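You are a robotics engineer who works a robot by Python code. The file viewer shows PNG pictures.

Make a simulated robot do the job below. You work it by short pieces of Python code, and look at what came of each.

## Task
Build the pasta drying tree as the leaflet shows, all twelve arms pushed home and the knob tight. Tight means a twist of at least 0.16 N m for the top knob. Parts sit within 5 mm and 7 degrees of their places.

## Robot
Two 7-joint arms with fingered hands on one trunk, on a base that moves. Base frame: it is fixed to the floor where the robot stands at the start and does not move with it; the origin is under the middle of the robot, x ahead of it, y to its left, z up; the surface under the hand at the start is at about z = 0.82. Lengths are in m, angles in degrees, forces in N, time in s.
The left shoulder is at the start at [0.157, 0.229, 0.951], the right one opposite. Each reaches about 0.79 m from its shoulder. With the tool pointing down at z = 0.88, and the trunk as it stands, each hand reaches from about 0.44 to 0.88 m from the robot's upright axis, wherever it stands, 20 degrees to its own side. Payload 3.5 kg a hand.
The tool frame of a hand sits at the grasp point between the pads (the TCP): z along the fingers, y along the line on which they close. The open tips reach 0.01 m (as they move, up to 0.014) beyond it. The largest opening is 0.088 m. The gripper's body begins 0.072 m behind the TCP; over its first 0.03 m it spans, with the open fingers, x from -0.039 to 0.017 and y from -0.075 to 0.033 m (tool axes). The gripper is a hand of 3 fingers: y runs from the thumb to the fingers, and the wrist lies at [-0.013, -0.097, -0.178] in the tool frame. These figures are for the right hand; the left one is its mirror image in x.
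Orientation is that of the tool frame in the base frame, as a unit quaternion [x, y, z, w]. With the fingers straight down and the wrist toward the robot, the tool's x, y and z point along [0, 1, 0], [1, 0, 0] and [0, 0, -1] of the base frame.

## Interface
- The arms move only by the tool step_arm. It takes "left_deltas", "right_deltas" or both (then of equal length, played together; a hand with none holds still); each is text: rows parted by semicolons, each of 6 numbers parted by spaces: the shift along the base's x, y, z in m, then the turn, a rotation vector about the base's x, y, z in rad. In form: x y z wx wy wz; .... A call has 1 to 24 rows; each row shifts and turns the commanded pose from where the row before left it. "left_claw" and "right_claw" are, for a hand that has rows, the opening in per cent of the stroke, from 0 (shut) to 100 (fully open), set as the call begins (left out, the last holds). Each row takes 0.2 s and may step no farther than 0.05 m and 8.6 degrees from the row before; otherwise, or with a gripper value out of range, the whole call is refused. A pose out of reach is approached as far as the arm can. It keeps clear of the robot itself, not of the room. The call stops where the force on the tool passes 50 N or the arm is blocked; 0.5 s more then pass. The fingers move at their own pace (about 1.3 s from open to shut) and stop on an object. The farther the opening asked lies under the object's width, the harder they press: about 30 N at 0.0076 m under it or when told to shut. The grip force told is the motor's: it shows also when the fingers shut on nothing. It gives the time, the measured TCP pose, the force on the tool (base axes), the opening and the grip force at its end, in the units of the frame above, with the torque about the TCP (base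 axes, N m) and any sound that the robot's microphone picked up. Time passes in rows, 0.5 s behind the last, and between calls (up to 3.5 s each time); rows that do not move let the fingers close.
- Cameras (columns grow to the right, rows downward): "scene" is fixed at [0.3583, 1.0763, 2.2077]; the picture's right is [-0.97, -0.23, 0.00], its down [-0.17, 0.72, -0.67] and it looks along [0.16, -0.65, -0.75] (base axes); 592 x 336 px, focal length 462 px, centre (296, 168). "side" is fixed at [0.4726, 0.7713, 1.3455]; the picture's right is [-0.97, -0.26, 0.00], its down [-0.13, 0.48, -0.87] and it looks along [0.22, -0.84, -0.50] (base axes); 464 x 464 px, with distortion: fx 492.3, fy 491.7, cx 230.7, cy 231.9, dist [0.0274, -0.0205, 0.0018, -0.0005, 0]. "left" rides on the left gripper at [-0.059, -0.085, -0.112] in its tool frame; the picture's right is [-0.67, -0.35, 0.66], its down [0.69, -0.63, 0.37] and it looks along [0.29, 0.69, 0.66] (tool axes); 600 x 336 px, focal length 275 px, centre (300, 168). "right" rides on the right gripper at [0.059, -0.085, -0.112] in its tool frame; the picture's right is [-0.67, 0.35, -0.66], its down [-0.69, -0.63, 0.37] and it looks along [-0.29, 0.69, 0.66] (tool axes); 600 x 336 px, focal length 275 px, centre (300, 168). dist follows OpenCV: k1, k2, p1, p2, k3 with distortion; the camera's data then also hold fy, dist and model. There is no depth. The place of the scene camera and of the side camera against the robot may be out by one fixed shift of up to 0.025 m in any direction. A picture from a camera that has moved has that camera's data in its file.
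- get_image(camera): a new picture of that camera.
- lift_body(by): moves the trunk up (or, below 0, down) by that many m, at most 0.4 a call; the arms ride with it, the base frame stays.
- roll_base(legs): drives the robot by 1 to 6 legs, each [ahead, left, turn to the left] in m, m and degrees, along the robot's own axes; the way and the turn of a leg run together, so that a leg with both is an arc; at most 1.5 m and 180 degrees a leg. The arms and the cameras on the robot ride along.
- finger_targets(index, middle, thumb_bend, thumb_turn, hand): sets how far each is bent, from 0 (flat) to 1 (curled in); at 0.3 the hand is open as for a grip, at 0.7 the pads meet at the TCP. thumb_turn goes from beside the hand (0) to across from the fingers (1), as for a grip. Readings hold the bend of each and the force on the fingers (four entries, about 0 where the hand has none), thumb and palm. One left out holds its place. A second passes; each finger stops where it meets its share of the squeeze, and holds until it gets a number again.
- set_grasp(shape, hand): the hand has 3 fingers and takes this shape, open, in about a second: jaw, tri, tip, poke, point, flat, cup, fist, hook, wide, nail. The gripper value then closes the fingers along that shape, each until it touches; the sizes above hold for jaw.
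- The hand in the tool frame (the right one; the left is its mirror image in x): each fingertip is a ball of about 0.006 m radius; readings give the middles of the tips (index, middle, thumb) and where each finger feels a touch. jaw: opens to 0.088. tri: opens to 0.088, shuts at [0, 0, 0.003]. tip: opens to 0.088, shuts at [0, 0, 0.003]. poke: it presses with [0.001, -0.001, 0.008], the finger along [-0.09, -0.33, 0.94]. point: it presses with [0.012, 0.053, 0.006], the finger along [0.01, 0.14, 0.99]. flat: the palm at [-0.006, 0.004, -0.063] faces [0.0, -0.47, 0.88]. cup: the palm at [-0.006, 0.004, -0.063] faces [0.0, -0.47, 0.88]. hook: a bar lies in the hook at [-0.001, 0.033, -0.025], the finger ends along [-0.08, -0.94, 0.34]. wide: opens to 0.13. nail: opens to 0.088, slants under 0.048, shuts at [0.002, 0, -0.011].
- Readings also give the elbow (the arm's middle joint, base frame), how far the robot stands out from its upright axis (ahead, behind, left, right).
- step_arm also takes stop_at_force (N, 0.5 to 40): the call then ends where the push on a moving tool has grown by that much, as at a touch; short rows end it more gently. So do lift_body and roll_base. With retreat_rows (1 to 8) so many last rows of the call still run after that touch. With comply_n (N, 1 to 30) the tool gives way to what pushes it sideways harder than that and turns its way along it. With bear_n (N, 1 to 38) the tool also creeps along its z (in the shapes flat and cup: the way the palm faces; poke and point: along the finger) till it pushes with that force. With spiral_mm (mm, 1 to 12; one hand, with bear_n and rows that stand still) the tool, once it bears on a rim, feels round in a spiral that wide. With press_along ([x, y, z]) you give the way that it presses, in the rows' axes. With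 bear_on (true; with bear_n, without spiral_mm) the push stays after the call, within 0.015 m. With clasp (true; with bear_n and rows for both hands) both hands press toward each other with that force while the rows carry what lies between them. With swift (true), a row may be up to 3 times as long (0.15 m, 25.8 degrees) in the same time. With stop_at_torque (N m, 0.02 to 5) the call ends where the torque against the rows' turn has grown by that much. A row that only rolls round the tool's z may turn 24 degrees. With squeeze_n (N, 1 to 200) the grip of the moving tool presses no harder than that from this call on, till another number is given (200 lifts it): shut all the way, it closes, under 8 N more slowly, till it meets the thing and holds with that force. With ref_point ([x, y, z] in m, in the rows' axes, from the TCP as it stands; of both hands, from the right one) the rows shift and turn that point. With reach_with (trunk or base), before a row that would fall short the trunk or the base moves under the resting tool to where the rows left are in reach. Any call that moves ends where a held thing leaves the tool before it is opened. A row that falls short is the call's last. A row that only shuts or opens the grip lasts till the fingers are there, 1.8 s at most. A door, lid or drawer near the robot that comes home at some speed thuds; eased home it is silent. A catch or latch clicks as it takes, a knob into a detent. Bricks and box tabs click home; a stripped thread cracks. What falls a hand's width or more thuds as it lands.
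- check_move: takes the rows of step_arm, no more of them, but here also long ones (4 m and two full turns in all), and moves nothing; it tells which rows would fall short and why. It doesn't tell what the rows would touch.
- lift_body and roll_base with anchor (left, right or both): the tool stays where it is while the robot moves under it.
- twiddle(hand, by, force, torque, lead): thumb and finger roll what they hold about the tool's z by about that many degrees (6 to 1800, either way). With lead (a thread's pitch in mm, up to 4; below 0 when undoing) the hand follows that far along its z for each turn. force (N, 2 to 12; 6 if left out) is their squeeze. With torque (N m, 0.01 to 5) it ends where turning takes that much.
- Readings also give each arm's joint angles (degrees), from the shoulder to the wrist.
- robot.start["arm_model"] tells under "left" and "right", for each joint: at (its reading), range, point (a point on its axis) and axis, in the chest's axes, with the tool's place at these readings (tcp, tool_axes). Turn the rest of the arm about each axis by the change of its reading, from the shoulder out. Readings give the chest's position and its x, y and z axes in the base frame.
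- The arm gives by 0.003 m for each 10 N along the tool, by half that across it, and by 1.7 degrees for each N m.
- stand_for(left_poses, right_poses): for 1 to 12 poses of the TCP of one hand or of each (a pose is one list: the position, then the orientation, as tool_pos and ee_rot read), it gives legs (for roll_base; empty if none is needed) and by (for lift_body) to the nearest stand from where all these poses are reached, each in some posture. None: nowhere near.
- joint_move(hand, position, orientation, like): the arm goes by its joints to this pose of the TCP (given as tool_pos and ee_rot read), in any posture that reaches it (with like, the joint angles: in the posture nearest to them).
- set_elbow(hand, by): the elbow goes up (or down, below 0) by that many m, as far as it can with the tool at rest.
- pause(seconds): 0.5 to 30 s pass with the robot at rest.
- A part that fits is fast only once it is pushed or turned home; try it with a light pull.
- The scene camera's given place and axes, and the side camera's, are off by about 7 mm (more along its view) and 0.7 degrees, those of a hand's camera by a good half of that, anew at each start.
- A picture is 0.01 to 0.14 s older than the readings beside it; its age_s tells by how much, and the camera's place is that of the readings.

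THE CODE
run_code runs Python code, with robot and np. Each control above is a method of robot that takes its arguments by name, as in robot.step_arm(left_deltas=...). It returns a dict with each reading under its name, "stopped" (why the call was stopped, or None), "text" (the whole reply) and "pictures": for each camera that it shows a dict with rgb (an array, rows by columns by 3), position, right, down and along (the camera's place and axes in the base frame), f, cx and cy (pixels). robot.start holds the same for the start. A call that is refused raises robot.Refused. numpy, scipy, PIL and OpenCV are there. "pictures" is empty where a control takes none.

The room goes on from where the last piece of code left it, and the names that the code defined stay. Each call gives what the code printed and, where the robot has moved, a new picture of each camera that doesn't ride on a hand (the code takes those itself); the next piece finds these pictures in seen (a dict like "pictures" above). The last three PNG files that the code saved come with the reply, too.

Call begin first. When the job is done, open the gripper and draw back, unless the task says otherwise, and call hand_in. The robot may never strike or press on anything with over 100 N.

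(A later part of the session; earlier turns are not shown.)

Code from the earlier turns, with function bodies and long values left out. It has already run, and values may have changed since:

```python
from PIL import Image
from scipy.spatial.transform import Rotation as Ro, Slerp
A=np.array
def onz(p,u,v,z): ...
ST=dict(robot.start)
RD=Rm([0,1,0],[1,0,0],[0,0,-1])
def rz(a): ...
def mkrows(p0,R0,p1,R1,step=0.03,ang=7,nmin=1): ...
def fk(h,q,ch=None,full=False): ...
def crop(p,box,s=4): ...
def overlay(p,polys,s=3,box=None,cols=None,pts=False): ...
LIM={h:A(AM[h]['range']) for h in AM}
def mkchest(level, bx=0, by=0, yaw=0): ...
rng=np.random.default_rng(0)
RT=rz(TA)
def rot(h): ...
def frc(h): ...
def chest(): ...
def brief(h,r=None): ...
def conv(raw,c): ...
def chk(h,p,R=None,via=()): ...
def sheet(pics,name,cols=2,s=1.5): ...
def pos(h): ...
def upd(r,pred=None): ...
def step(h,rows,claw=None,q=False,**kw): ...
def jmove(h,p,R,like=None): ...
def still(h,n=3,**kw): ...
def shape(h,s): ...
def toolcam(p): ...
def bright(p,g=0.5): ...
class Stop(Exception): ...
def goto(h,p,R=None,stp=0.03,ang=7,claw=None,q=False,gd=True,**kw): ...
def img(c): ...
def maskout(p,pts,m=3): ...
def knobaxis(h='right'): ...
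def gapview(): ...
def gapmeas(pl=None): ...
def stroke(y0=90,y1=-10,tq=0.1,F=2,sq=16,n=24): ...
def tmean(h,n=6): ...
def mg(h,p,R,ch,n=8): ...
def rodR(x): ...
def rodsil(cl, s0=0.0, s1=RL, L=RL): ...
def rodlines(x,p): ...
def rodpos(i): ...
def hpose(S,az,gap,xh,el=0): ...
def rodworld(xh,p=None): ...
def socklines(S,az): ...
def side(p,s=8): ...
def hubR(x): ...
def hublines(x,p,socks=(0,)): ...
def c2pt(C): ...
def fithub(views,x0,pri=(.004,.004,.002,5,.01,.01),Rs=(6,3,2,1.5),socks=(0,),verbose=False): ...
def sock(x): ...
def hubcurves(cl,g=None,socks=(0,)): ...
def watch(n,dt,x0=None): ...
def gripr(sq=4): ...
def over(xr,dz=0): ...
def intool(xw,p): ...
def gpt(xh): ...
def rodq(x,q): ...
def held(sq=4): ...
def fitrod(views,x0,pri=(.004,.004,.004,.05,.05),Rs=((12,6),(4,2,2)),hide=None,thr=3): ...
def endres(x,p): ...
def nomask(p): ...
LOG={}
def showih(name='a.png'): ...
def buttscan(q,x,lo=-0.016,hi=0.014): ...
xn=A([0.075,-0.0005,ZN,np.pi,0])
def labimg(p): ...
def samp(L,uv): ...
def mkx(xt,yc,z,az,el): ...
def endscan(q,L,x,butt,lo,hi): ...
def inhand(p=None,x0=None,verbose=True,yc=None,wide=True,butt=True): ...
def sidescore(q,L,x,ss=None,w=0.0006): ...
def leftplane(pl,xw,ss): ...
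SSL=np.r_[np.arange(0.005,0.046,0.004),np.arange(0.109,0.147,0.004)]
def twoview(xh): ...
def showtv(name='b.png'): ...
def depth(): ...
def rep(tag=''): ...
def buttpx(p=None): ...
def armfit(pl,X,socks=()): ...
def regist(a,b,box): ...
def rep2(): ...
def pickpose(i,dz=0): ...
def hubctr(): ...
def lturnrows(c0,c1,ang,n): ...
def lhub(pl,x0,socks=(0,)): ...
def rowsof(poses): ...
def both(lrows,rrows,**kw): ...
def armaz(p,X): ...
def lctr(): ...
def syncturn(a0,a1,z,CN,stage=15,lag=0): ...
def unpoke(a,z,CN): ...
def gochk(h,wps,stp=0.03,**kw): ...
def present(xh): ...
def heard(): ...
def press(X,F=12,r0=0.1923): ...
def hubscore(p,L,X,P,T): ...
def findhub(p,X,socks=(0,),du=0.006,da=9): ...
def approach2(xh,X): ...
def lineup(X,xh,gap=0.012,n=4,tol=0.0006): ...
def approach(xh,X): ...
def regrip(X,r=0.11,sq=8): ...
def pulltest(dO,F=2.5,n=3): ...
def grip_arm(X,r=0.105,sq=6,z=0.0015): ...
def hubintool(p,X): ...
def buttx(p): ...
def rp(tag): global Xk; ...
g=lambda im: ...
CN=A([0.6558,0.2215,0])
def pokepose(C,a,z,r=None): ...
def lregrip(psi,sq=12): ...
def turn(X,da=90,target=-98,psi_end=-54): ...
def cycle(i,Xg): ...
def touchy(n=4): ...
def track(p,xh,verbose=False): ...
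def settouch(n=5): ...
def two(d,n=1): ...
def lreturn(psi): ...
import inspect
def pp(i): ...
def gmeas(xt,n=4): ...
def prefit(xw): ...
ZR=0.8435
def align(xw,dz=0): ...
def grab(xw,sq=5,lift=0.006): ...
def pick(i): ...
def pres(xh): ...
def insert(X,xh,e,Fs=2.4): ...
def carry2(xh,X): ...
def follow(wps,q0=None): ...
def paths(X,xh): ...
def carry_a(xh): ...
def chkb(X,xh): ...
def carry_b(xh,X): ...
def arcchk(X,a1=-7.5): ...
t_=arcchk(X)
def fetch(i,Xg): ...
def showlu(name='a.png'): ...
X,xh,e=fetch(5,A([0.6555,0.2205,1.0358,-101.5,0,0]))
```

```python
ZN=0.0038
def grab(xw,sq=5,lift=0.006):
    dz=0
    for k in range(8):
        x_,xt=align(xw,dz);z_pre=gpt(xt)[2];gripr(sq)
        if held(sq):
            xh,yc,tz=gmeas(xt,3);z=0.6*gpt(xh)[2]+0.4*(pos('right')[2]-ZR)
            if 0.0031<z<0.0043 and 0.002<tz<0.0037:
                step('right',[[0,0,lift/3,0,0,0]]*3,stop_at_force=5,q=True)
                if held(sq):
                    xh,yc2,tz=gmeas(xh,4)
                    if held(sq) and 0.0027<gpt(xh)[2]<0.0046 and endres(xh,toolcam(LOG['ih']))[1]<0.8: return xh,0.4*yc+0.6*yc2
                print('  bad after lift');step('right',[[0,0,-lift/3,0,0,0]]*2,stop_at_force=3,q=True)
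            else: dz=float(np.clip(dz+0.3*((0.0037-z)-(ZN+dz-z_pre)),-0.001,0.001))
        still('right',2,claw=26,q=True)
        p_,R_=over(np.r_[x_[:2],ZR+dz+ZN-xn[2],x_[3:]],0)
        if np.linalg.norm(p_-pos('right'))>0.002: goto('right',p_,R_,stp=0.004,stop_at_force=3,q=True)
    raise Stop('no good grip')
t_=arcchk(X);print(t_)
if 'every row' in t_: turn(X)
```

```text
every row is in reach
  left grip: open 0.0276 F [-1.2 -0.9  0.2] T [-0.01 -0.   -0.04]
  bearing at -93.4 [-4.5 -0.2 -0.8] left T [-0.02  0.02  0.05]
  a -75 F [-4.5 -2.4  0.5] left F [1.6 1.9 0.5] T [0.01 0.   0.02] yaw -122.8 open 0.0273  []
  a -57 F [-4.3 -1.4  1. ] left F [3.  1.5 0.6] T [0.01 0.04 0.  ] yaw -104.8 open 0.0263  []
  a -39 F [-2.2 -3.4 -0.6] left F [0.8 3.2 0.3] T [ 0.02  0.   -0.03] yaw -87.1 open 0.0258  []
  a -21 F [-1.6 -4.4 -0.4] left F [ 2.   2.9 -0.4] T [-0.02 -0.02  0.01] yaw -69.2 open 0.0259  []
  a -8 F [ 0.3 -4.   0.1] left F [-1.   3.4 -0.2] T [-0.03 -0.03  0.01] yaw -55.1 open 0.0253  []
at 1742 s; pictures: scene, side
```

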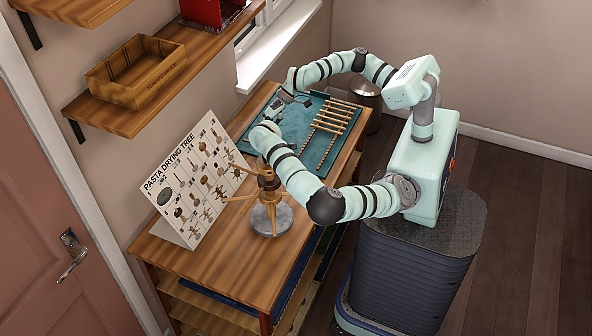

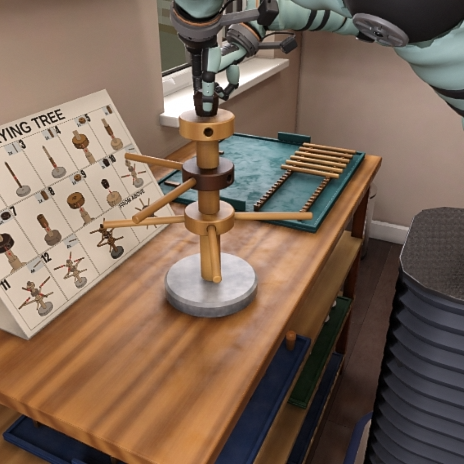

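```python
def elb():
    z=ST['right_elbow'][2];print('  elbow',A(ST['right_elbow']).round(2),A(ST['right_joint angles']).round())
    if z<1.17: upd(robot.set_elbow(hand='right',by=1.23-z));print('  elbow',A(ST['right_elbow']).round(2),A(ST['right_joint angles']).round())
def cycle(i,Xg):
    elb();X,xh,e=fetch(i,Xg)
    if np.hypot(*e[1:])>0.0013: X,xh,e=lineup(X,xh,n=3,tol=0.0009);LOG['state']=(X,xh,e);showlu()
    insert(X,xh,e);sheet([bright(LOG[k],0.7) for k in('home','after')],'b.png',cols=2,s=1.3);return X
X=cycle(6,A([0.656,0.2205,1.0358,-98.5,0,0]))
```

```text
elbow [ 0.47 -0.42  1.2 ] [100.  44. -68.  89. 107. -58.  24.]
  rod 6 off mm [-0.4 -0.9 -0. ] 0.48 [0.13, 0.21]
  before closing: off mm [-0.9  0.1  0.5] ends [0.13, 0.17]
  grip: TCP z 0.8478 touch z [3.6 4.2 3. ] yc 0.0 image z 4.3 tip [74.2 -0.5  3.5] az,el [-0.4  0.6] [0.04, 0.2] [3.1, 1.9, 4.9]
  grip: TCP z 0.8538 touch z [4.  3.9 3.2] yc -0.1 image z 4.2 tip [74.1 -2.1  3.6] az,el [-1.5  0.4] [0.14, 0.21] [3.1, 2.0, 5.1]
  touch: yc 0.50 az -6.5 z [4.  4.1 3.1]
in hand: tip [74.1 -2.   3.1] grip yz [0.2 5.2] az,el -1.68 1.61 ends [3.15, 0.74] scores 29.5 2.8 3.8
  q [  81.   38.  -76.  109.   77. -111.  135.] elbow [ 0.47 -0.42  1.1 ]
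  touch: yc 0.41 az -3.0 z [4.5 4.  3.2]
  q [ 112.   22.  -75.   98.  112. -124.  149.] elbow [ 0.5  -0.3   1.23]
  track: no-butt [74.1 -3.2  4.1] butt [74.1 -4.3  2.4] [2.22, 0.06] score 7.0 used
  hub [  0.656    0.2179   1.0354 -98.4737] moved [-0.  -2.6 -0.4] 0.0 (np.float64(5.09), np.float64(6.12))
  hub [  0.6563   0.2186   1.0356 -98.1435] tip (gap,side,up) [12.7 -0.4  0. ] angles [-0.3  0.5] in hand [74.1 -4.3  2.4] grip z 6.1 (np.float64(5.55), np.float64(5.97))
right t=1781 pos [0.6413 0.1063 1.041 ] ypr [-12.   -0.1  -2.8] F [ 0.2 -0.5 -0.6] T [ 0.03  0.03 -0.01] open 0.0068 grip 4.7 q [114, 16, -76, 89, 113, -123, 148] STOPPED: stopped in row 11 (right hand): the force on the tool changed by as much as was asked; the commanded pose now lies on the row's line, as far along as the tool got | stops so far: 1
  in depth 0.7 Fax 0.4 F [ 0.2 -0.5 -0.6] left [-0.4 -0.1 -0.2] [3.6, 1.6, 5.2] []
right t=1782 pos [0.6415 0.1067 1.0411] ypr [-12.   -0.1  -2.8] F [-1.  -0.6  0.2] T [-0.01  0.03 -0.01] open 0.0068 grip 5.1 q [114, 16, -76, 89, 113, -123, 148] STOPPED: stopped in row 3 (right hand): the force on the tool changed by as much as was asked; the commanded pose now lies on the row's line, as far along as the tool got | stops so far: 1
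  on depth 1.0 Fax 0.7 F [-1.  -0.6  0.2] left [ 0.4 -0.1 -0.2] [3.5, 1.6, 5.3] []
right t=1783 pos [0.6402 0.1071 1.0413] ypr [-12.   -0.1  -2.8] F [ 0.3 -1.   0.4] T [ 0.02  0.   -0.02] open 0.0068 grip 5.3 q [114, 16, -76, 89, 113, -123, 148] STOPPED: stopped in row 3 (right hand): the force on the tool changed by as much as was asked; the commanded pose now lies on the row's line, as far along as the tool got | stops so far: 1
  on depth 1.4 Fax 0.9 F [ 0.3 -1.   0.4] left [-0.3  0.7 -0.1] [3.5, 1.5, 5.0] []
right t=1784 pos [0.6399 0.1075 1.0412] ypr [-12.   -0.1  -2.8] F [-1.7 -0.8  0.1] T [-0.01 -0.    0.01] open 0.0068 grip 5.3 q [114, 16, -76, 89, 113, -123, 148] STOPPED: stopped in row 3 (right hand): the force on the tool changed by as much as was asked; the commanded pose now lies on the row's line, as far along as the tool got | stops so far: 1
  on depth 1.6 Fax 1.1 F [-1.7 -0.8  0.1] left [-0.3  1.6  0.4] [3.5, 1.5, 4.9] []
right t=1785 pos [0.6394 0.1079 1.0414] ypr [-12.   -0.   -3.1] F [-1.  -2.6 -0.4] T [-0.03  0.    0.01] open 0.0067 grip 4.9 q [114, 16, -76, 88, 113, -123, 148] STOPPED: stopped in row 2 (right hand): the force on the tool changed by as much as was asked; the commanded pose now lies on the row's line, as far along as the tool got | stops so far: 1
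  on depth 2.0 Fax 2.8 F [-1.  -2.6 -0.4] left [-0.5  2.3  0.2] [3.6, 1.6, 5.0] []
Traceback (most recent call last):
  File "code214", line 8, in <module>
    X=cycle(6,A([0.656,0.2205,1.0358,-98.5,0,0]))
  File "code214", line 7, in cycle
    insert(X,xh,e);sheet([bright(LOG[k],0.7) for k in('home','after')],'b.png',cols=2,s=1.3);return X
    ~~~~~~^^^^^^^^
  File "code198", line 15, in insert
    step('right',[np.r_[-dI*(0.012+dep())/4,0,0,0]]*4,q=True);raise Stop('missed')
                                                              ^^^^^^^^^^^^^^^^^^^^
Stop: missed
at 1786 s; pictures: scene, side, a.png
```

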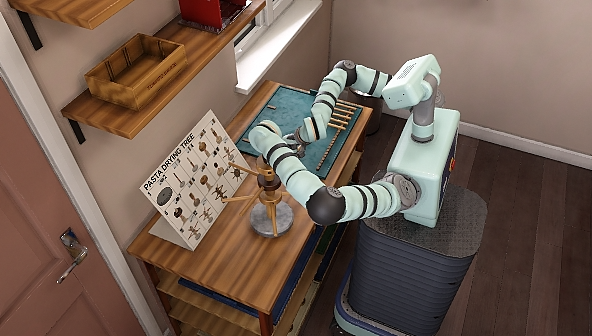

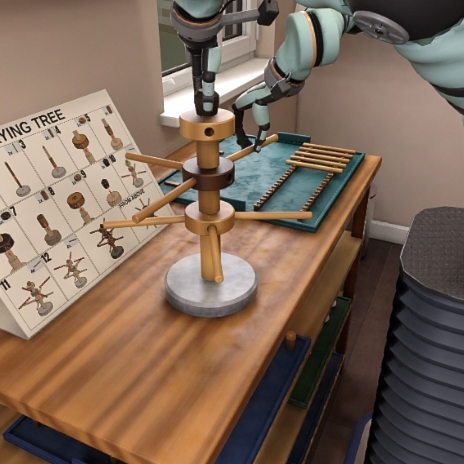

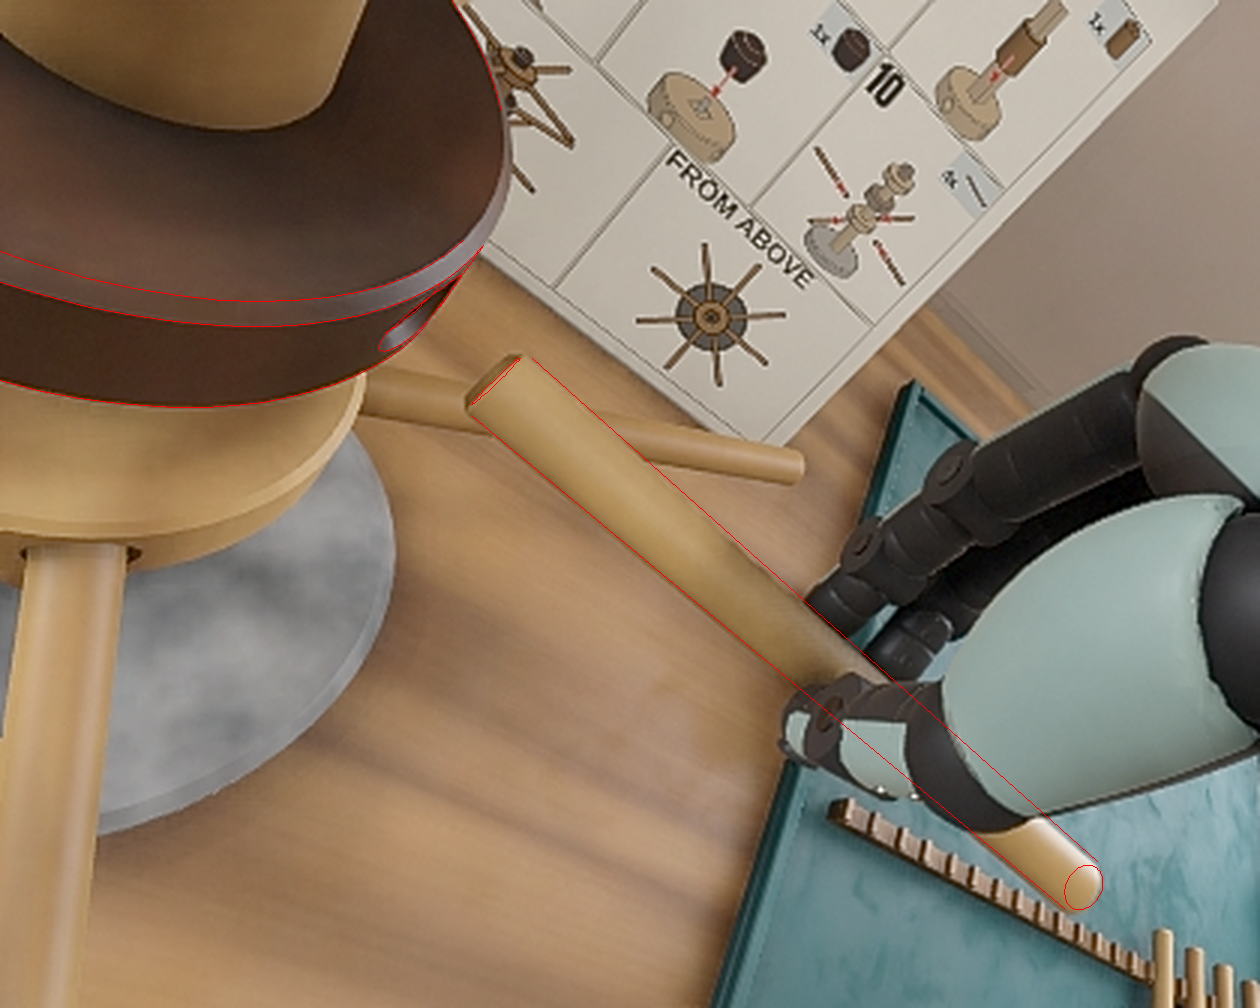

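```python
X,xh,e=LOG['state'];p=img('right');pl=img('left');print(ST['right_finger forces'],ST['right_touch'],ST['right_opening'])
xh1=track(p,xh,True);xw=rodworld(xh1,p);p2=maskout(p,np.concatenate(rodlines(xw,p)),2);X1,sc=findhub(p2,X,du=0.0024,da=4.5)
print(X1,sc,(hubR(X1).inv().apply(xw[:3]-sock(X1))*1000).round(1))
i0=crop(bright(LOG['in'],0.7),(100,60,260,200),5);i1=overlay(bright(p,0.7),hublines(X1,p)+rodlines(xw,p),5,box=(100,60,260,200),cols=['red'])
i2=overlay(bright(pl,0.7),rodlines(xw,pl)+hublines(X1,pl),4,box=(320,60,520,235),cols=['red']);i3=overlay(bright(p,0.7),rodlines(xw,p),5,box=(250,190,410,330),cols=['red'])
sheet([i0,i1,i2,i3],'a.png',cols=2,s=1)
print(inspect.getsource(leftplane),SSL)
```

```text
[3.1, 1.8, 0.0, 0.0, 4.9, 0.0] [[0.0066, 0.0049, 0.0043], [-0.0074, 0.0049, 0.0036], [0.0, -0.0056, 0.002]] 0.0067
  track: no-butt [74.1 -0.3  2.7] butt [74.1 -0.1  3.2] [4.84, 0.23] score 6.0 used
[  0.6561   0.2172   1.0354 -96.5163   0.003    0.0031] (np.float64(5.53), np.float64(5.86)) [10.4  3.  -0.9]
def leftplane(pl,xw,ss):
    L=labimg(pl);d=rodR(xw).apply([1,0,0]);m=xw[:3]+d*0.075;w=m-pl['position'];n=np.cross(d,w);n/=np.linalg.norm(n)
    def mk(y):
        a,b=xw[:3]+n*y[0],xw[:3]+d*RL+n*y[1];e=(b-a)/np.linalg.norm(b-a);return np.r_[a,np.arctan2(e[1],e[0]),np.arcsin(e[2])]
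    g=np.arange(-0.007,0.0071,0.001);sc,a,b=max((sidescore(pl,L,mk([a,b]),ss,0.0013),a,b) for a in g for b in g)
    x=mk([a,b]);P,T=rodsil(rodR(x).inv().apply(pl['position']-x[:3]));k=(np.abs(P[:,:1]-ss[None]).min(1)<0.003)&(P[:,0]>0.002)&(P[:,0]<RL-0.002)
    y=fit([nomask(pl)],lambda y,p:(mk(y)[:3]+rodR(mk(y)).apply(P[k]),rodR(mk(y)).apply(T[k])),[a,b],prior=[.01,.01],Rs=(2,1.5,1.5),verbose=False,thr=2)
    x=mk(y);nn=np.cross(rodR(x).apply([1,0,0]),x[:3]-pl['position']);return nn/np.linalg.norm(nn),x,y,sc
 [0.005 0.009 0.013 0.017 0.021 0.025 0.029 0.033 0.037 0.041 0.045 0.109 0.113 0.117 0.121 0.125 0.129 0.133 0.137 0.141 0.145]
at 1786 s; pictures: a.png
```

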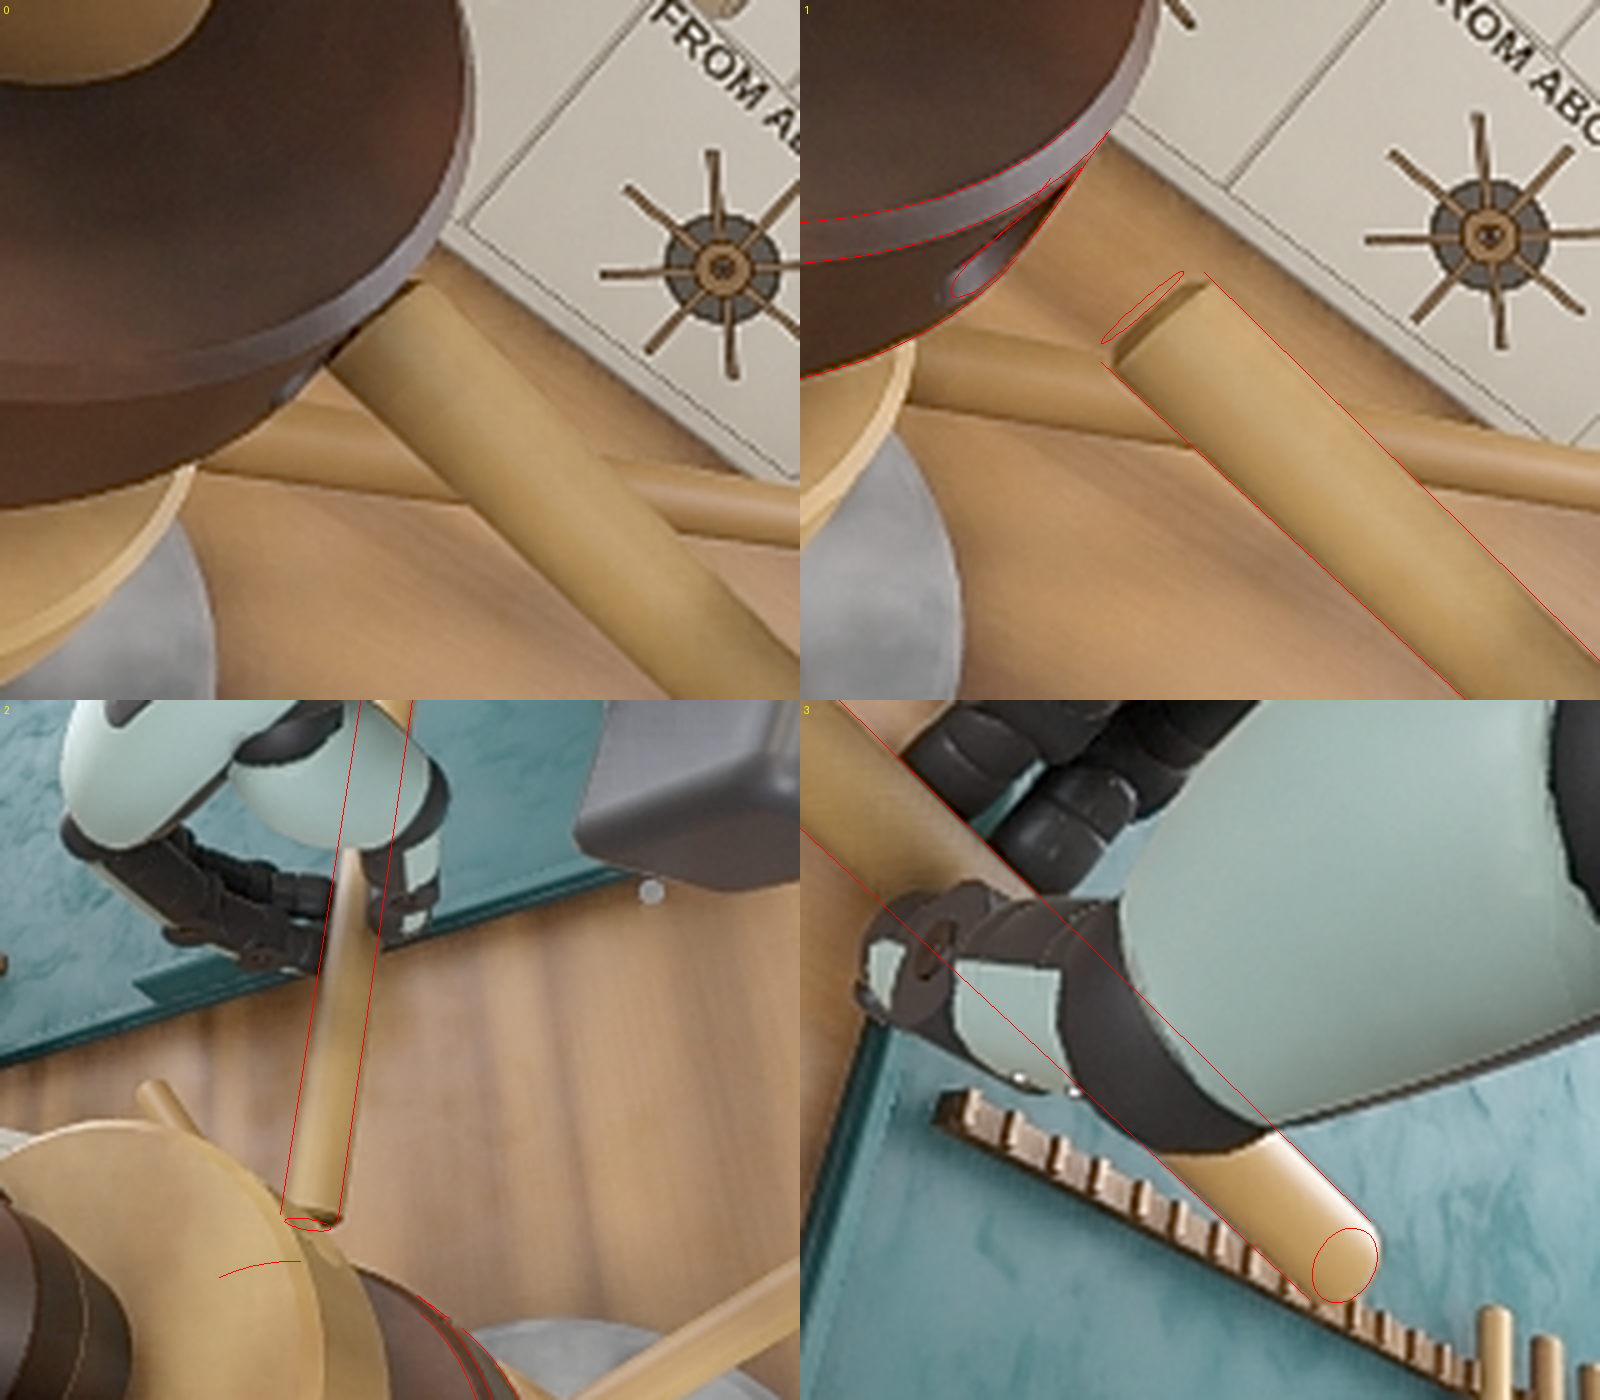

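```python
SS2=np.arange(0.005,0.058,0.004)
def refit(xh,p=None,pl=None,show=True):
    p=p or img('right');pl=pl or img('left');xf0=LOG['xf'];q=toolcam(p);q.pop('mask',None);L=labimg(q);out=[]
    import io,contextlib
    for xf in(xf0-0.002,xf0+0.001):
        LOG['xf']=xf
        with contextlib.redirect_stdout(io.StringIO()): x=track(p,xh)
        s1,c1=endscan(q,L,x,False,-0.007,0.007);nn,xl,y,sc=leftplane(pl,rodworld(x,p),SS2);out.append((s1,y[0]+(y[1]-y[0])*0.15,y[1]-y[0],c1,sc))
    o=A(out);z=lambda k:xf0-0.002+0.003*o[0,k]/(o[0,k]-o[1,k])
    print('  refit: by tip end %.1f, by left view %.1f (was %.1f)'%(z(0)*1000,z(1)*1000,xf0*1000),(o[:,:3]*1000).round(1).tolist(),o[:,3:].round(0).tolist())
    LOG['xf']=xf0;return z(0),z(1),p,pl
step('right',[np.r_[hubR(X1).apply([0.004,0,0]),0,0,0]]*3,q=True)
yo=LOG['yc'];settouch(4);print(yo)
LOG['yc']=0.5*(yo+LOG['yc'])
a_,b_,p,pl=refit(xh1)
LOG['xf']=a_;xh1=track(p,xh1,True);xw=rodworld(xh1,p);p2=maskout(p,np.concatenate(rodlines(xw,p)),2);X1,sc=findhub(p2,X,du=0.0024,da=4.5)
print(X1,sc,(hubR(X1).inv().apply(xw[:3]-sock(X1))*1000).round(1),gpt(xh1))
i1=overlay(bright(p,0.7),hublines(X1,p)+rodlines(xw,p),5,box=(80,60,240,200),cols=['red'])
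i2=overlay(bright(pl,0.7),rodlines(xw,pl)+hublines(X1,pl),4,box=(320,60,520,235),cols=['red']);sheet([i1,i2],'a.png',s=1)
```

```text
touch: yc 0.47 az 0.7 z [3.8 3.8 2.8]
0.00027916666666666655
  refit: by tip end 72.1, by left view 59.7 (was 74.1) [[-0.0, -1.0, 0.3], [2.7, -1.2, 1.3]] [[3.0, 30.0], [3.0, 29.0]]
  track: no-butt [72.1  0.1  3.5] butt [72.1 -0.8  2.1] [0.08, 0.22] score 5.6 used
[  0.6559   0.2185   1.0354 -98.5015   0.0025   0.0058] (np.float64(4.92), np.float64(6.03)) [25.9  4.2  0.2] [0.     0.0004 0.0067]
at 1789 s; pictures: scene, side, a.png
```

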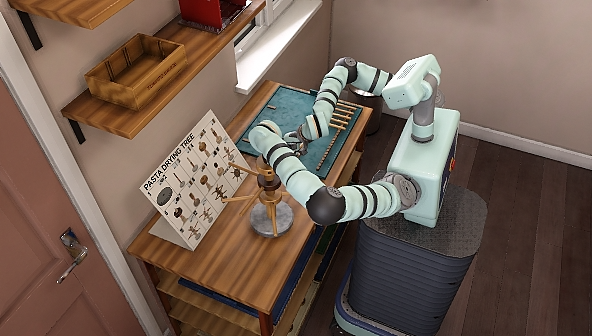

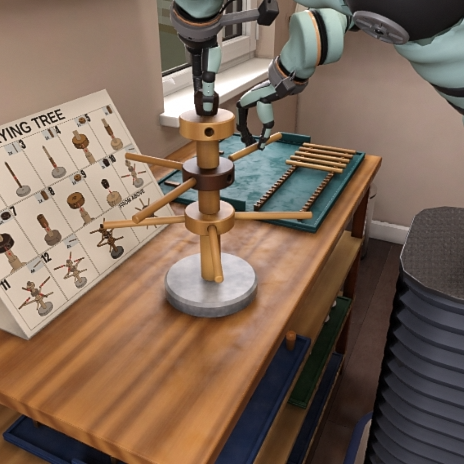

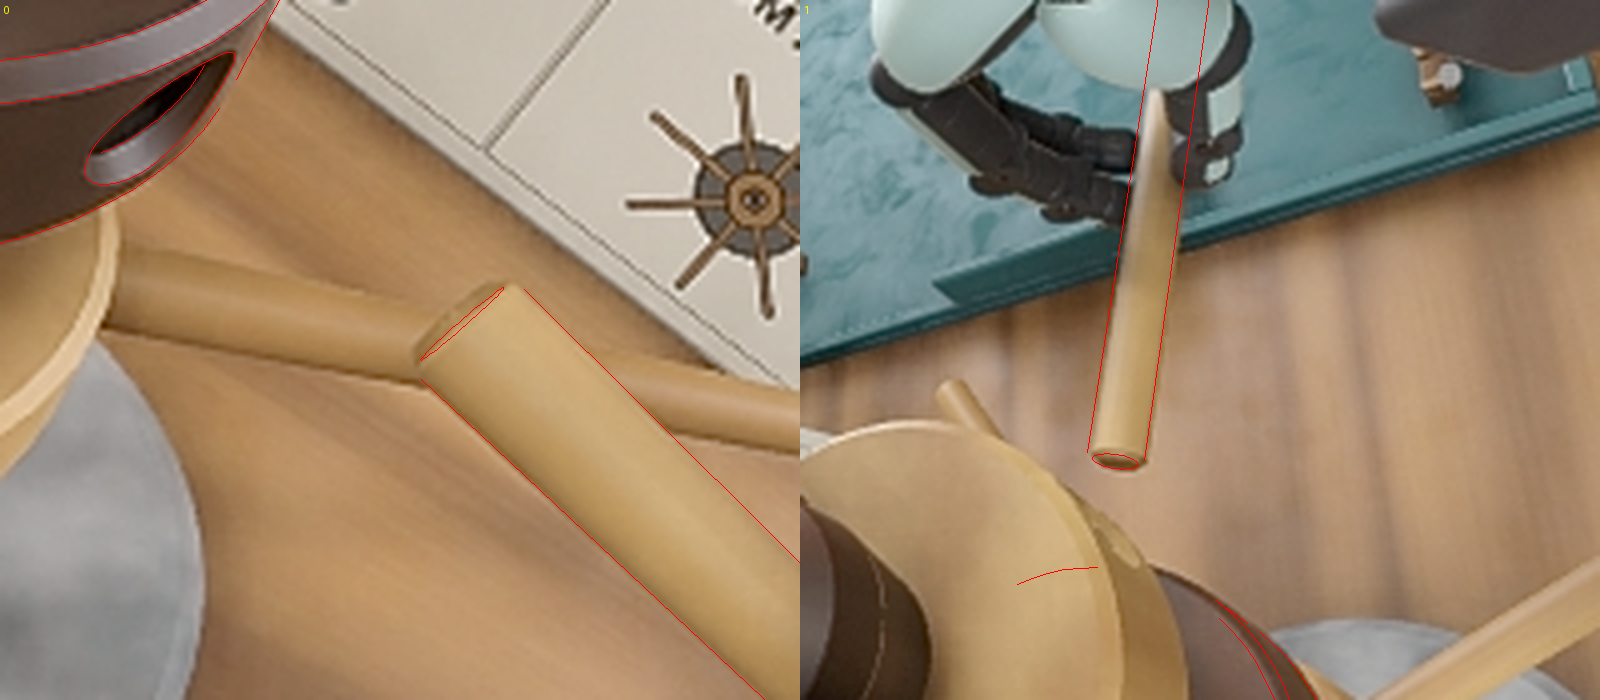

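```python
def lineup(X,xh,gap=0.012,n=4,tol=0.0006,lock=True):
    yaw=X[3]
    for k in range(n):
        p=img('right');xh=track(p,xh)
        xw=rodworld(xh,p);Rr=rodR(xw)
        p2=maskout(p,np.concatenate(rodlines(xw,p)),2)
        X,sc=findhub(p2,X,du=0.0024,da=1.5);y1=X[3]
        if lock: X[3]=yaw+np.clip(0.5*(y1-yaw),-0.3,0.3)
        Rh=hubR(X);e=Rh.inv().apply(xw[:3]-sock(X));dd=Rh.inv().apply(Rr.apply([1,0,0]))
        print('  hub',X[:4],'(%.1f)'%y1,'tip (gap,side,up)',(e*1000).round(1),'angles',np.degrees(dd[1:]).round(1),'in hand',(xh[:3]*1000).round(1),'grip z %.1f'%(1000*gpt(xh)[2]))
        if np.hypot(*e[1:])<tol and np.hypot(*dd[1:])<0.025 and abs(e[0]-gap)<0.004 or k==n-1: break
        dR=Ro.align_vectors([Rh.apply([1,0,0])],[Rr.apply([1,0,0])])[0]
        if np.hypot(*dd[1:])<0.015: dR=Ro.identity()
        P0=p['tool']['right'][0];gain=0.9 if np.hypot(*e[1:])>0.002 else 0.65
        tip=xw[:3]+Rh.apply([(gap-e[0])*(abs(gap-e[0])>0.003),-gain*e[1],-gain*e[2]]);P1=tip+dR.apply(P0-xw[:3])
        step('right',mkrows(P0,RD,P1,dR*RD,0.004,2),q=True,stop_at_force=3)
    LOG['lu']=(X,xh,p2);return X,xh,e
LOG['xf']=0.0732;PT=[p]
X,xh,e=lineup(X1,xh1,n=4,tol=0.0009);LOG['state']=(X,xh,e);showlu()
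insert(X,xh,e);sheet([bright(LOG[k],0.7) for k in('home','after')],'b.png',cols=2,s=1.3)
```

```text
track: no-butt [73.2 -1.   2. ] butt [73.2 -0.4  2.8] [2.65, 0.11] score 5.4 used
  hub [  0.656    0.2185   1.0353 -98.4993] (-98.5) tip (gap,side,up) [24.9  4.7 -0.5] angles [-2.9 -0. ] in hand [73.2 -0.4  2.8] grip z 6.6
  hub [  0.6566   0.2178   1.0357 -98.4085] (-98.3) tip (gap,side,up) [11.3 -0.7 -0.1] angles [ 0.  -0.1] in hand [73.2 -0.6  2.6] grip z 6.6
right t=1792 pos [0.6411 0.1073 1.0408] ypr [-9.1  0.4 -2.8] F [-0.2  0.8 -0.3] T [-0.   -0.04 -0.01] open 0.0059 grip 5.3 q [114, 17, -76, 90, 111, -121, 145] STOPPED: stopped in row 10 (right hand): the force on the tool changed by as much as was asked; the commanded pose now lies on the row's line, as far along as the tool got | heard: thud / stops so far: 1
  in depth 1.4 Fax -0.7 F [-0.2  0.8 -0.3] left [ 0.8 -0.7 -0.5] [0.1, 0.0, 0.1] ['heard: thud']
Traceback (most recent call last):
  File "code217", line 20, in <module>
    insert(X,xh,e);sheet([bright(LOG[k],0.7) for k in('home','after')],'b.png',cols=2,s=1.3)
    ~~~~~~^^^^^^^^
  File "code198", line 15, in insert
    step('right',[np.r_[-dI*(0.012+dep())/4,0,0,0]]*4,q=True);raise Stop('missed')
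                                                              ^^^^^^^^^^^^^^^^^^^^
Stop: missed
at 1795 s; pictures: scene, side, a.png
```

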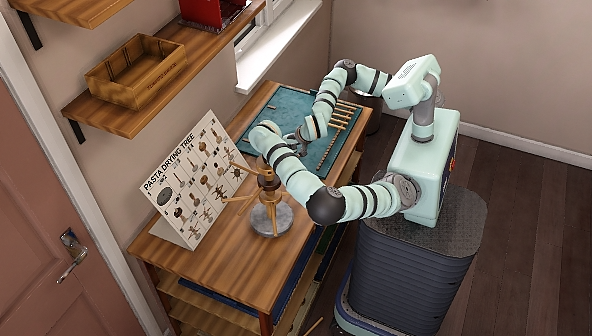

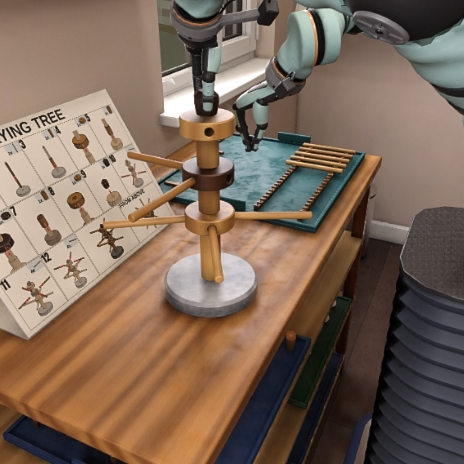

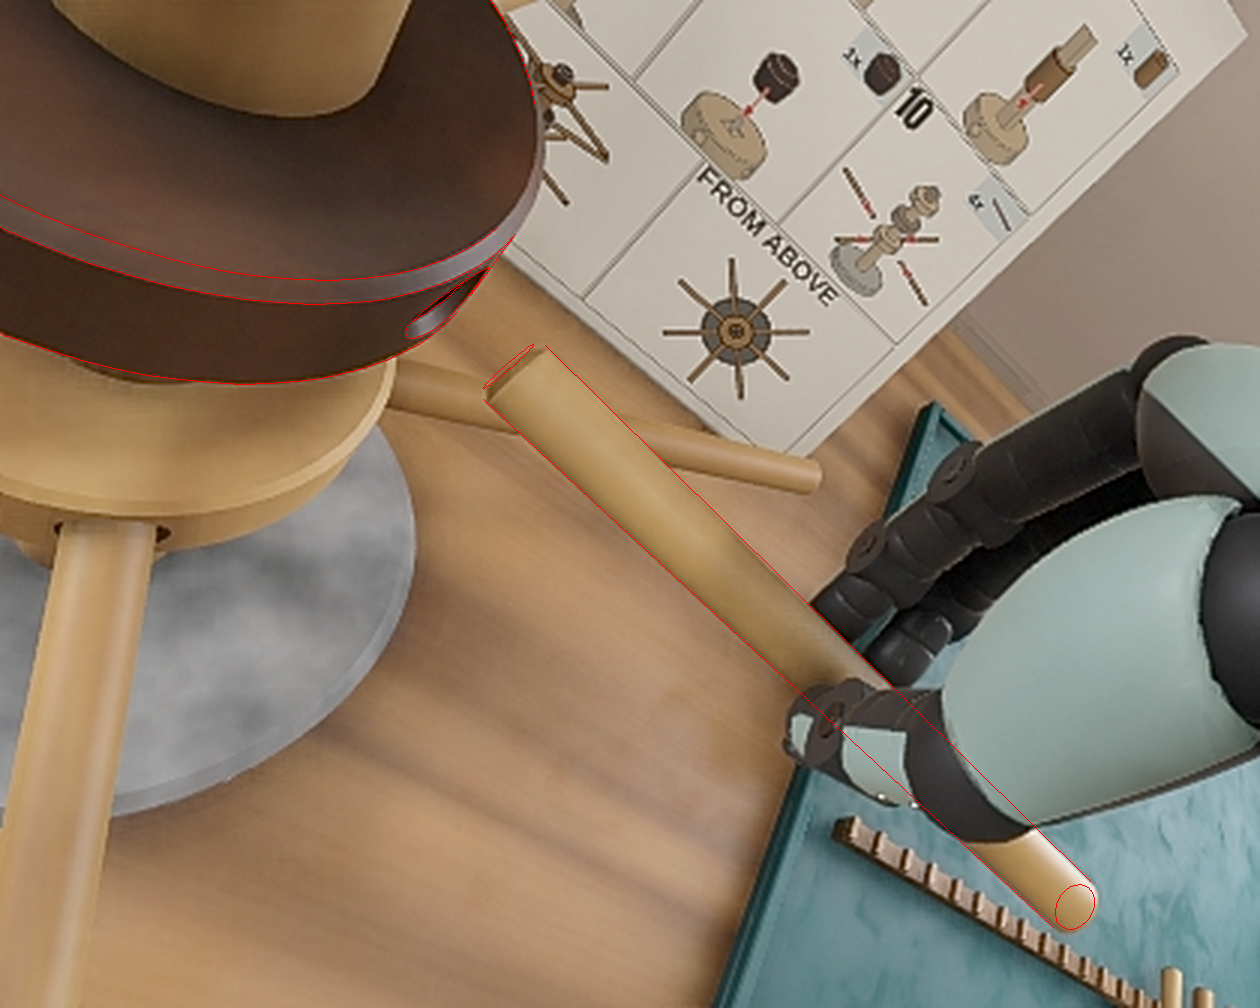

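```python
ps=img('scene');pd=img('side');p=img('right');pl=img('left')
sheet([crop(bright(ps,0.6),(230,216,400,336),5),crop(bright(pd,0.6),(250,320,420,464),4),Image.fromarray(p['rgb']),Image.fromarray(pl['rgb'])],'a.png',s=1)
for z in(0.006,0.1,0.2): print(z,onz(ps,(322,318),z),onz(ps,(304,335),z))
print(ST['robot x, y, heading'],ST['stands out'],ST['trunk travel left (down, up)'],ST['chest position'])
```

```text
Traceback (most recent call last):
  File "code218", line 3, in <module>
    for z in(0.006,0.1,0.2): print(z,onz(ps,(322,318),z),onz(ps,(304,335),z))
                                     ~~~^^^^^^^^^^^^^^^^
TypeError: onz() missing 1 required positional argument: 'z'
at 1798 s; pictures: a.png
```

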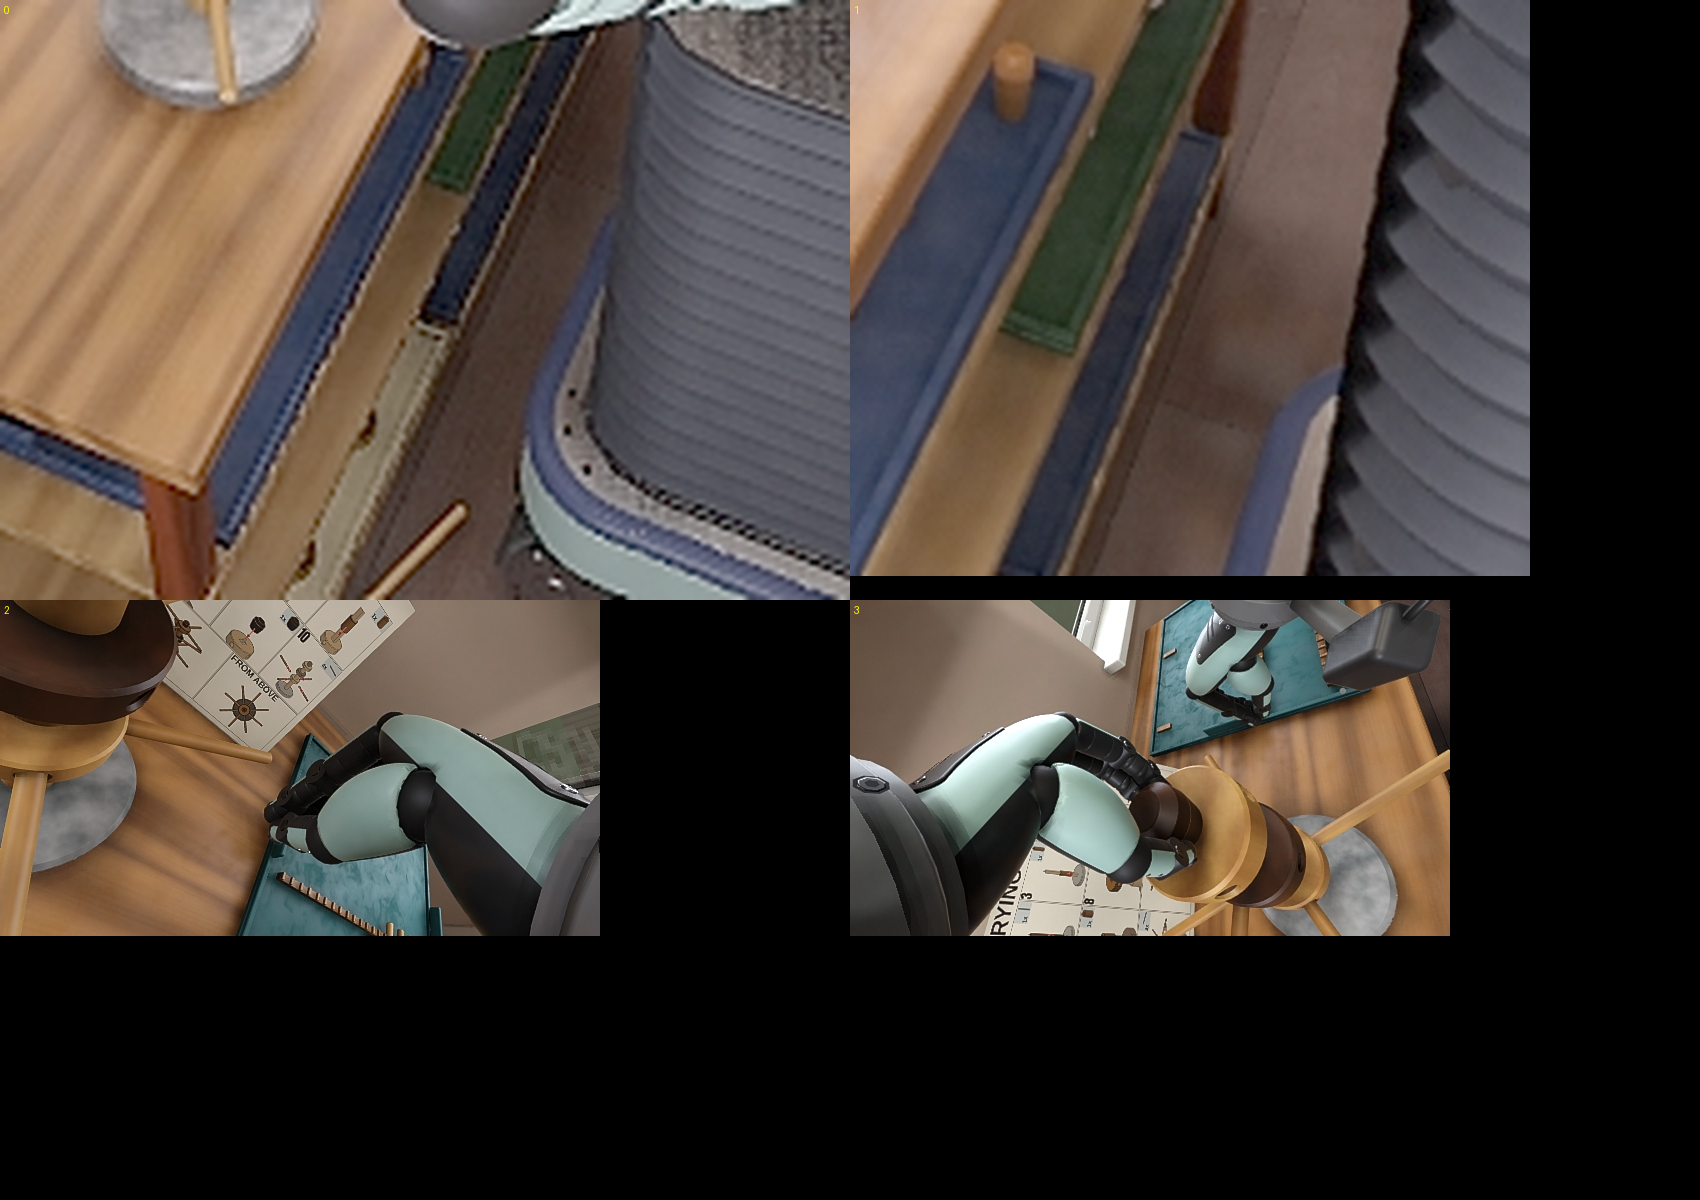

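```python
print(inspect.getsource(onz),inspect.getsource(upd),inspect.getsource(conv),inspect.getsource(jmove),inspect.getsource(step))
for z in(0.006,): print(z,onz(ps,322,318,z),onz(ps,304,335,z))
print(ST['robot x, y, heading'],ST['stands out'],ST['trunk travel left (down, up)'],ST['chest position'])
# lowest TCP by the arm model
for lv in(0.0,0.04):
    ch=mkchest(lv);best=(9,)
    from scipy.optimize import minimize
    for k in range(12):
        r=minimize(lambda q:fk('left',q,ch)[0][2],rng.uniform(LIM['left'][:,0],LIM['left'][:,1]),bounds=LIM['left'])
        if r.fun<best[0]: best=(r.fun,r.x.round(),fk('left',r.x,ch)[0].round(3))
    print(lv,ch[0],best)
```

```text
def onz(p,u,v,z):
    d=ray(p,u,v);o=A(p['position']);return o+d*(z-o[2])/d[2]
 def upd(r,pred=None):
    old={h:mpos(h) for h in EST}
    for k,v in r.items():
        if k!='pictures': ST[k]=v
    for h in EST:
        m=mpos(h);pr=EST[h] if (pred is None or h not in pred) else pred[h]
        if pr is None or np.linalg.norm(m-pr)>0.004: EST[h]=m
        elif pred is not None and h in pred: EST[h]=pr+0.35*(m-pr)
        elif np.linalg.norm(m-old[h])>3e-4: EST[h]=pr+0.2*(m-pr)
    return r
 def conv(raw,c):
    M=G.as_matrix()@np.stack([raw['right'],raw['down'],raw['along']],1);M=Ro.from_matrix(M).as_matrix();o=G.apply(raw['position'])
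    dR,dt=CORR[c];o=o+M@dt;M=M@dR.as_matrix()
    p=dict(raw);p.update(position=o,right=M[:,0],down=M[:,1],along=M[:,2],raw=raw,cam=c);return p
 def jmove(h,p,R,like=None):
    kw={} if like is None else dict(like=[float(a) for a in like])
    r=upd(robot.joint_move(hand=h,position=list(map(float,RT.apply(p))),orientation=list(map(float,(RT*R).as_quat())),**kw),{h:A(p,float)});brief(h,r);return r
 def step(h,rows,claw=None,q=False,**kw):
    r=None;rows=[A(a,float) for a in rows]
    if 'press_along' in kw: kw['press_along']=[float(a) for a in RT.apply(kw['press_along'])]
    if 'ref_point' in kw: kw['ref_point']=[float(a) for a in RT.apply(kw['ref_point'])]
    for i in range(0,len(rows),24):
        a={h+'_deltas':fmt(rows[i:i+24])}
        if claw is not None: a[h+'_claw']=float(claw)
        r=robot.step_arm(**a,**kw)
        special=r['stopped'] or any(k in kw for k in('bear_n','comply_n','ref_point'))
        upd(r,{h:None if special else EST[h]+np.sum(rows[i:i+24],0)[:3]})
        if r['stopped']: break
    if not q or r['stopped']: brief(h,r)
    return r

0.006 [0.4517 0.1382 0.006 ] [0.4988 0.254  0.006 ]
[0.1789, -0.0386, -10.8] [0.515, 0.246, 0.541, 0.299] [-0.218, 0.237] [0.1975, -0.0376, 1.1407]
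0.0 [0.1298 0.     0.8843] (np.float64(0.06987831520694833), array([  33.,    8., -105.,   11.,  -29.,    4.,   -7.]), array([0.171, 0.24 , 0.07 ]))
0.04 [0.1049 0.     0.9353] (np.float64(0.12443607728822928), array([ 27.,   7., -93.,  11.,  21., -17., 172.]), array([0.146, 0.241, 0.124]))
at 1798 s; pictures: none, as the robot has not moved
```

```python
def sf(h,p,R):
    r=robot.stand_for(**{h+'_poses':[[*map(float,RT.apply(p)),*map(float,(RT*R).as_quat())]]});return {k:v for k,v in r.items() if k in('legs','by','text')} if r else r
Rd=rz(0)*RD*Ro.from_euler('x',28,degrees=True);Rd2=rz(0)*RD*Ro.from_euler('x',-28,degrees=True)
print(Rd.apply([-0.013,-0.097,-0.178]),Rd2.apply([-0.013,-0.097,-0.178]))
for z in(0.005,0.05,0.08,0.11,0.15,0.2,0.3):
    for nm,R_ in(('down',RD),('str',Rd)):
        try: print(z,nm,sf('left',[0.1,0.5,z],R_))
        except Exception as e: print(z,nm,'ERR',e)
```

```text
[-0.0021 -0.013   0.2027] [-0.1692 -0.013   0.1116]
0.005 down {'text': 'legs: None\nby: None', 'legs': None, 'by': None}
0.005 str {'text': 'legs: None\nby: None', 'legs': None, 'by': None}
0.05 down {'text': 'legs: None\nby: None', 'legs': None, 'by': None}
0.05 str {'text': 'legs: None\nby: None', 'legs': None, 'by': None}
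0.08 down {'text': 'legs: None\nby: None', 'legs': None, 'by': None}
0.08 str {'text': 'legs: None\nby: None', 'legs': None, 'by': None}
0.11 down {'text': 'legs: None\nby: None', 'legs': None, 'by': None}
0.11 str {'text': 'legs: None\nby: None', 'legs': None, 'by': None}
0.15 down {'text': 'legs: None\nby: None', 'legs': None, 'by': None}
0.15 str {'text': 'legs: [[-0.375, 0.525, 0.0], [0.0, 0.0, -60.0]]\nby: -0.2', 'legs': [[-0.375, 0.525, 0.0], [0.0, 0.0, -60.0]], 'by': -0.2}
0.2 down {'text': 'legs: [[-0.3, 0.225, 0.0]]\nby: -0.2', 'legs': [[-0.3, 0.225, 0.0]], 'by': -0.2}
0.2 str {'text': 'legs: [[-0.225, 0.225, 0.0]]\nby: -0.2', 'legs': [[-0.225, 0.225, 0.0]], 'by': -0.2}
0.3 down {'text': 'legs: [[-0.225, 0.15, 0.0]]\nby: -0.2', 'legs': [[-0.225, 0.15, 0.0]], 'by': -0.2}
0.3 str {'text': 'legs: [[-0.075, 0.15, 0.0]]\nby: -0.2', 'legs': [[-0.075, 0.15, 0.0]], 'by': -0.2}
at 1805 s; pictures: scene, side
```

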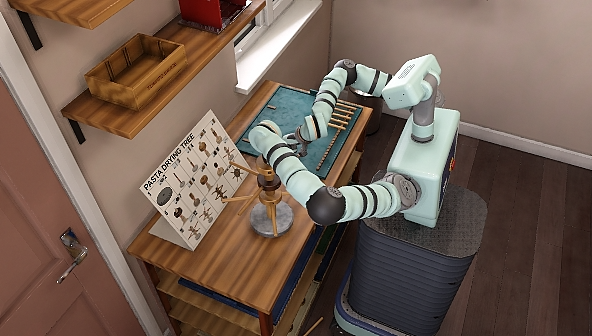

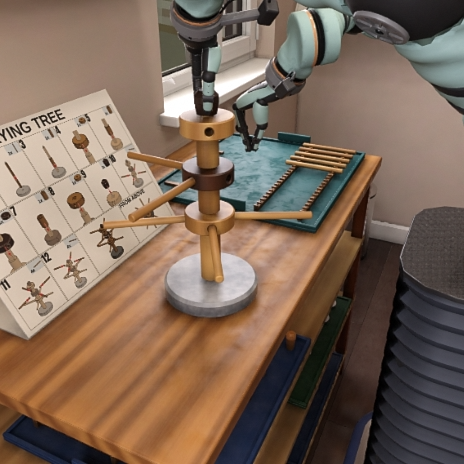

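```python
for uv in[(591,170),(591,250),(591,335),(450,335),(480,140),(380,125)]: print(uv,onz(ps,*uv,0).round(2))
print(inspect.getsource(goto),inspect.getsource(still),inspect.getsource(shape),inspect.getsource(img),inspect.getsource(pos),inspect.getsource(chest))
LOG['Xd']=X.copy();LOG['base0']=list(ST['robot x, y, heading']);LOG['qL']=list(ST['left_joint angles']);LOG['qR']=list(ST['right_joint angles']);LOG['chest0']=list(ST['chest position'])
gochk('right',[(pos('right')+[0,-0.08,0.02],rot('right'))])
still('left',2,claw=66,q=True)
r=goto('left',pos('left')+[0,0,0.06],stp=0.012,q=True,stop_at_force=3);brief('left',r);print(frc('left'))
```

```text
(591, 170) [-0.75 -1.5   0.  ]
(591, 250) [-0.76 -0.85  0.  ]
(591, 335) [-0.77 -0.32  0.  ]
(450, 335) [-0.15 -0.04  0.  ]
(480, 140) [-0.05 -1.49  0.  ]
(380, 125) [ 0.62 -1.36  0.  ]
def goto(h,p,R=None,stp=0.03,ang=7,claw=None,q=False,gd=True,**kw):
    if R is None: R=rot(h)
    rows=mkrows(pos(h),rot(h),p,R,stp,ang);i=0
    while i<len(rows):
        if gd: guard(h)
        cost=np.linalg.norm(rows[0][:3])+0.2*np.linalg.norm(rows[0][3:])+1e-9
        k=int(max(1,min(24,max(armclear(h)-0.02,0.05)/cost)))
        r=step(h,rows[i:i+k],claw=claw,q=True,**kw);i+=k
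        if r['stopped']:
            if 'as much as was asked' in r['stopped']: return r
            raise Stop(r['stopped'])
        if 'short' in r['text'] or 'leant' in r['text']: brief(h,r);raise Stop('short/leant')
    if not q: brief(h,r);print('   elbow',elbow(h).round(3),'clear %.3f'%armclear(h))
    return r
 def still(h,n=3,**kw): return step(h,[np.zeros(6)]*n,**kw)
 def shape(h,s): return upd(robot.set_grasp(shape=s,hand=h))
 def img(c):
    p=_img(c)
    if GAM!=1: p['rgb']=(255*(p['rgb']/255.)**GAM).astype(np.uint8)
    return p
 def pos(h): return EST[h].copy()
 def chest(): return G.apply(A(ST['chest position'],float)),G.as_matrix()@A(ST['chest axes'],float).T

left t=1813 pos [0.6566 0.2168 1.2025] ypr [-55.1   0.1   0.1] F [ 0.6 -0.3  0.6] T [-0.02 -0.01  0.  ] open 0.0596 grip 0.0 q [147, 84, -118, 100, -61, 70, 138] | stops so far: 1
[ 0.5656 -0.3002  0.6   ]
at 1813 s; pictures: scene, side
```

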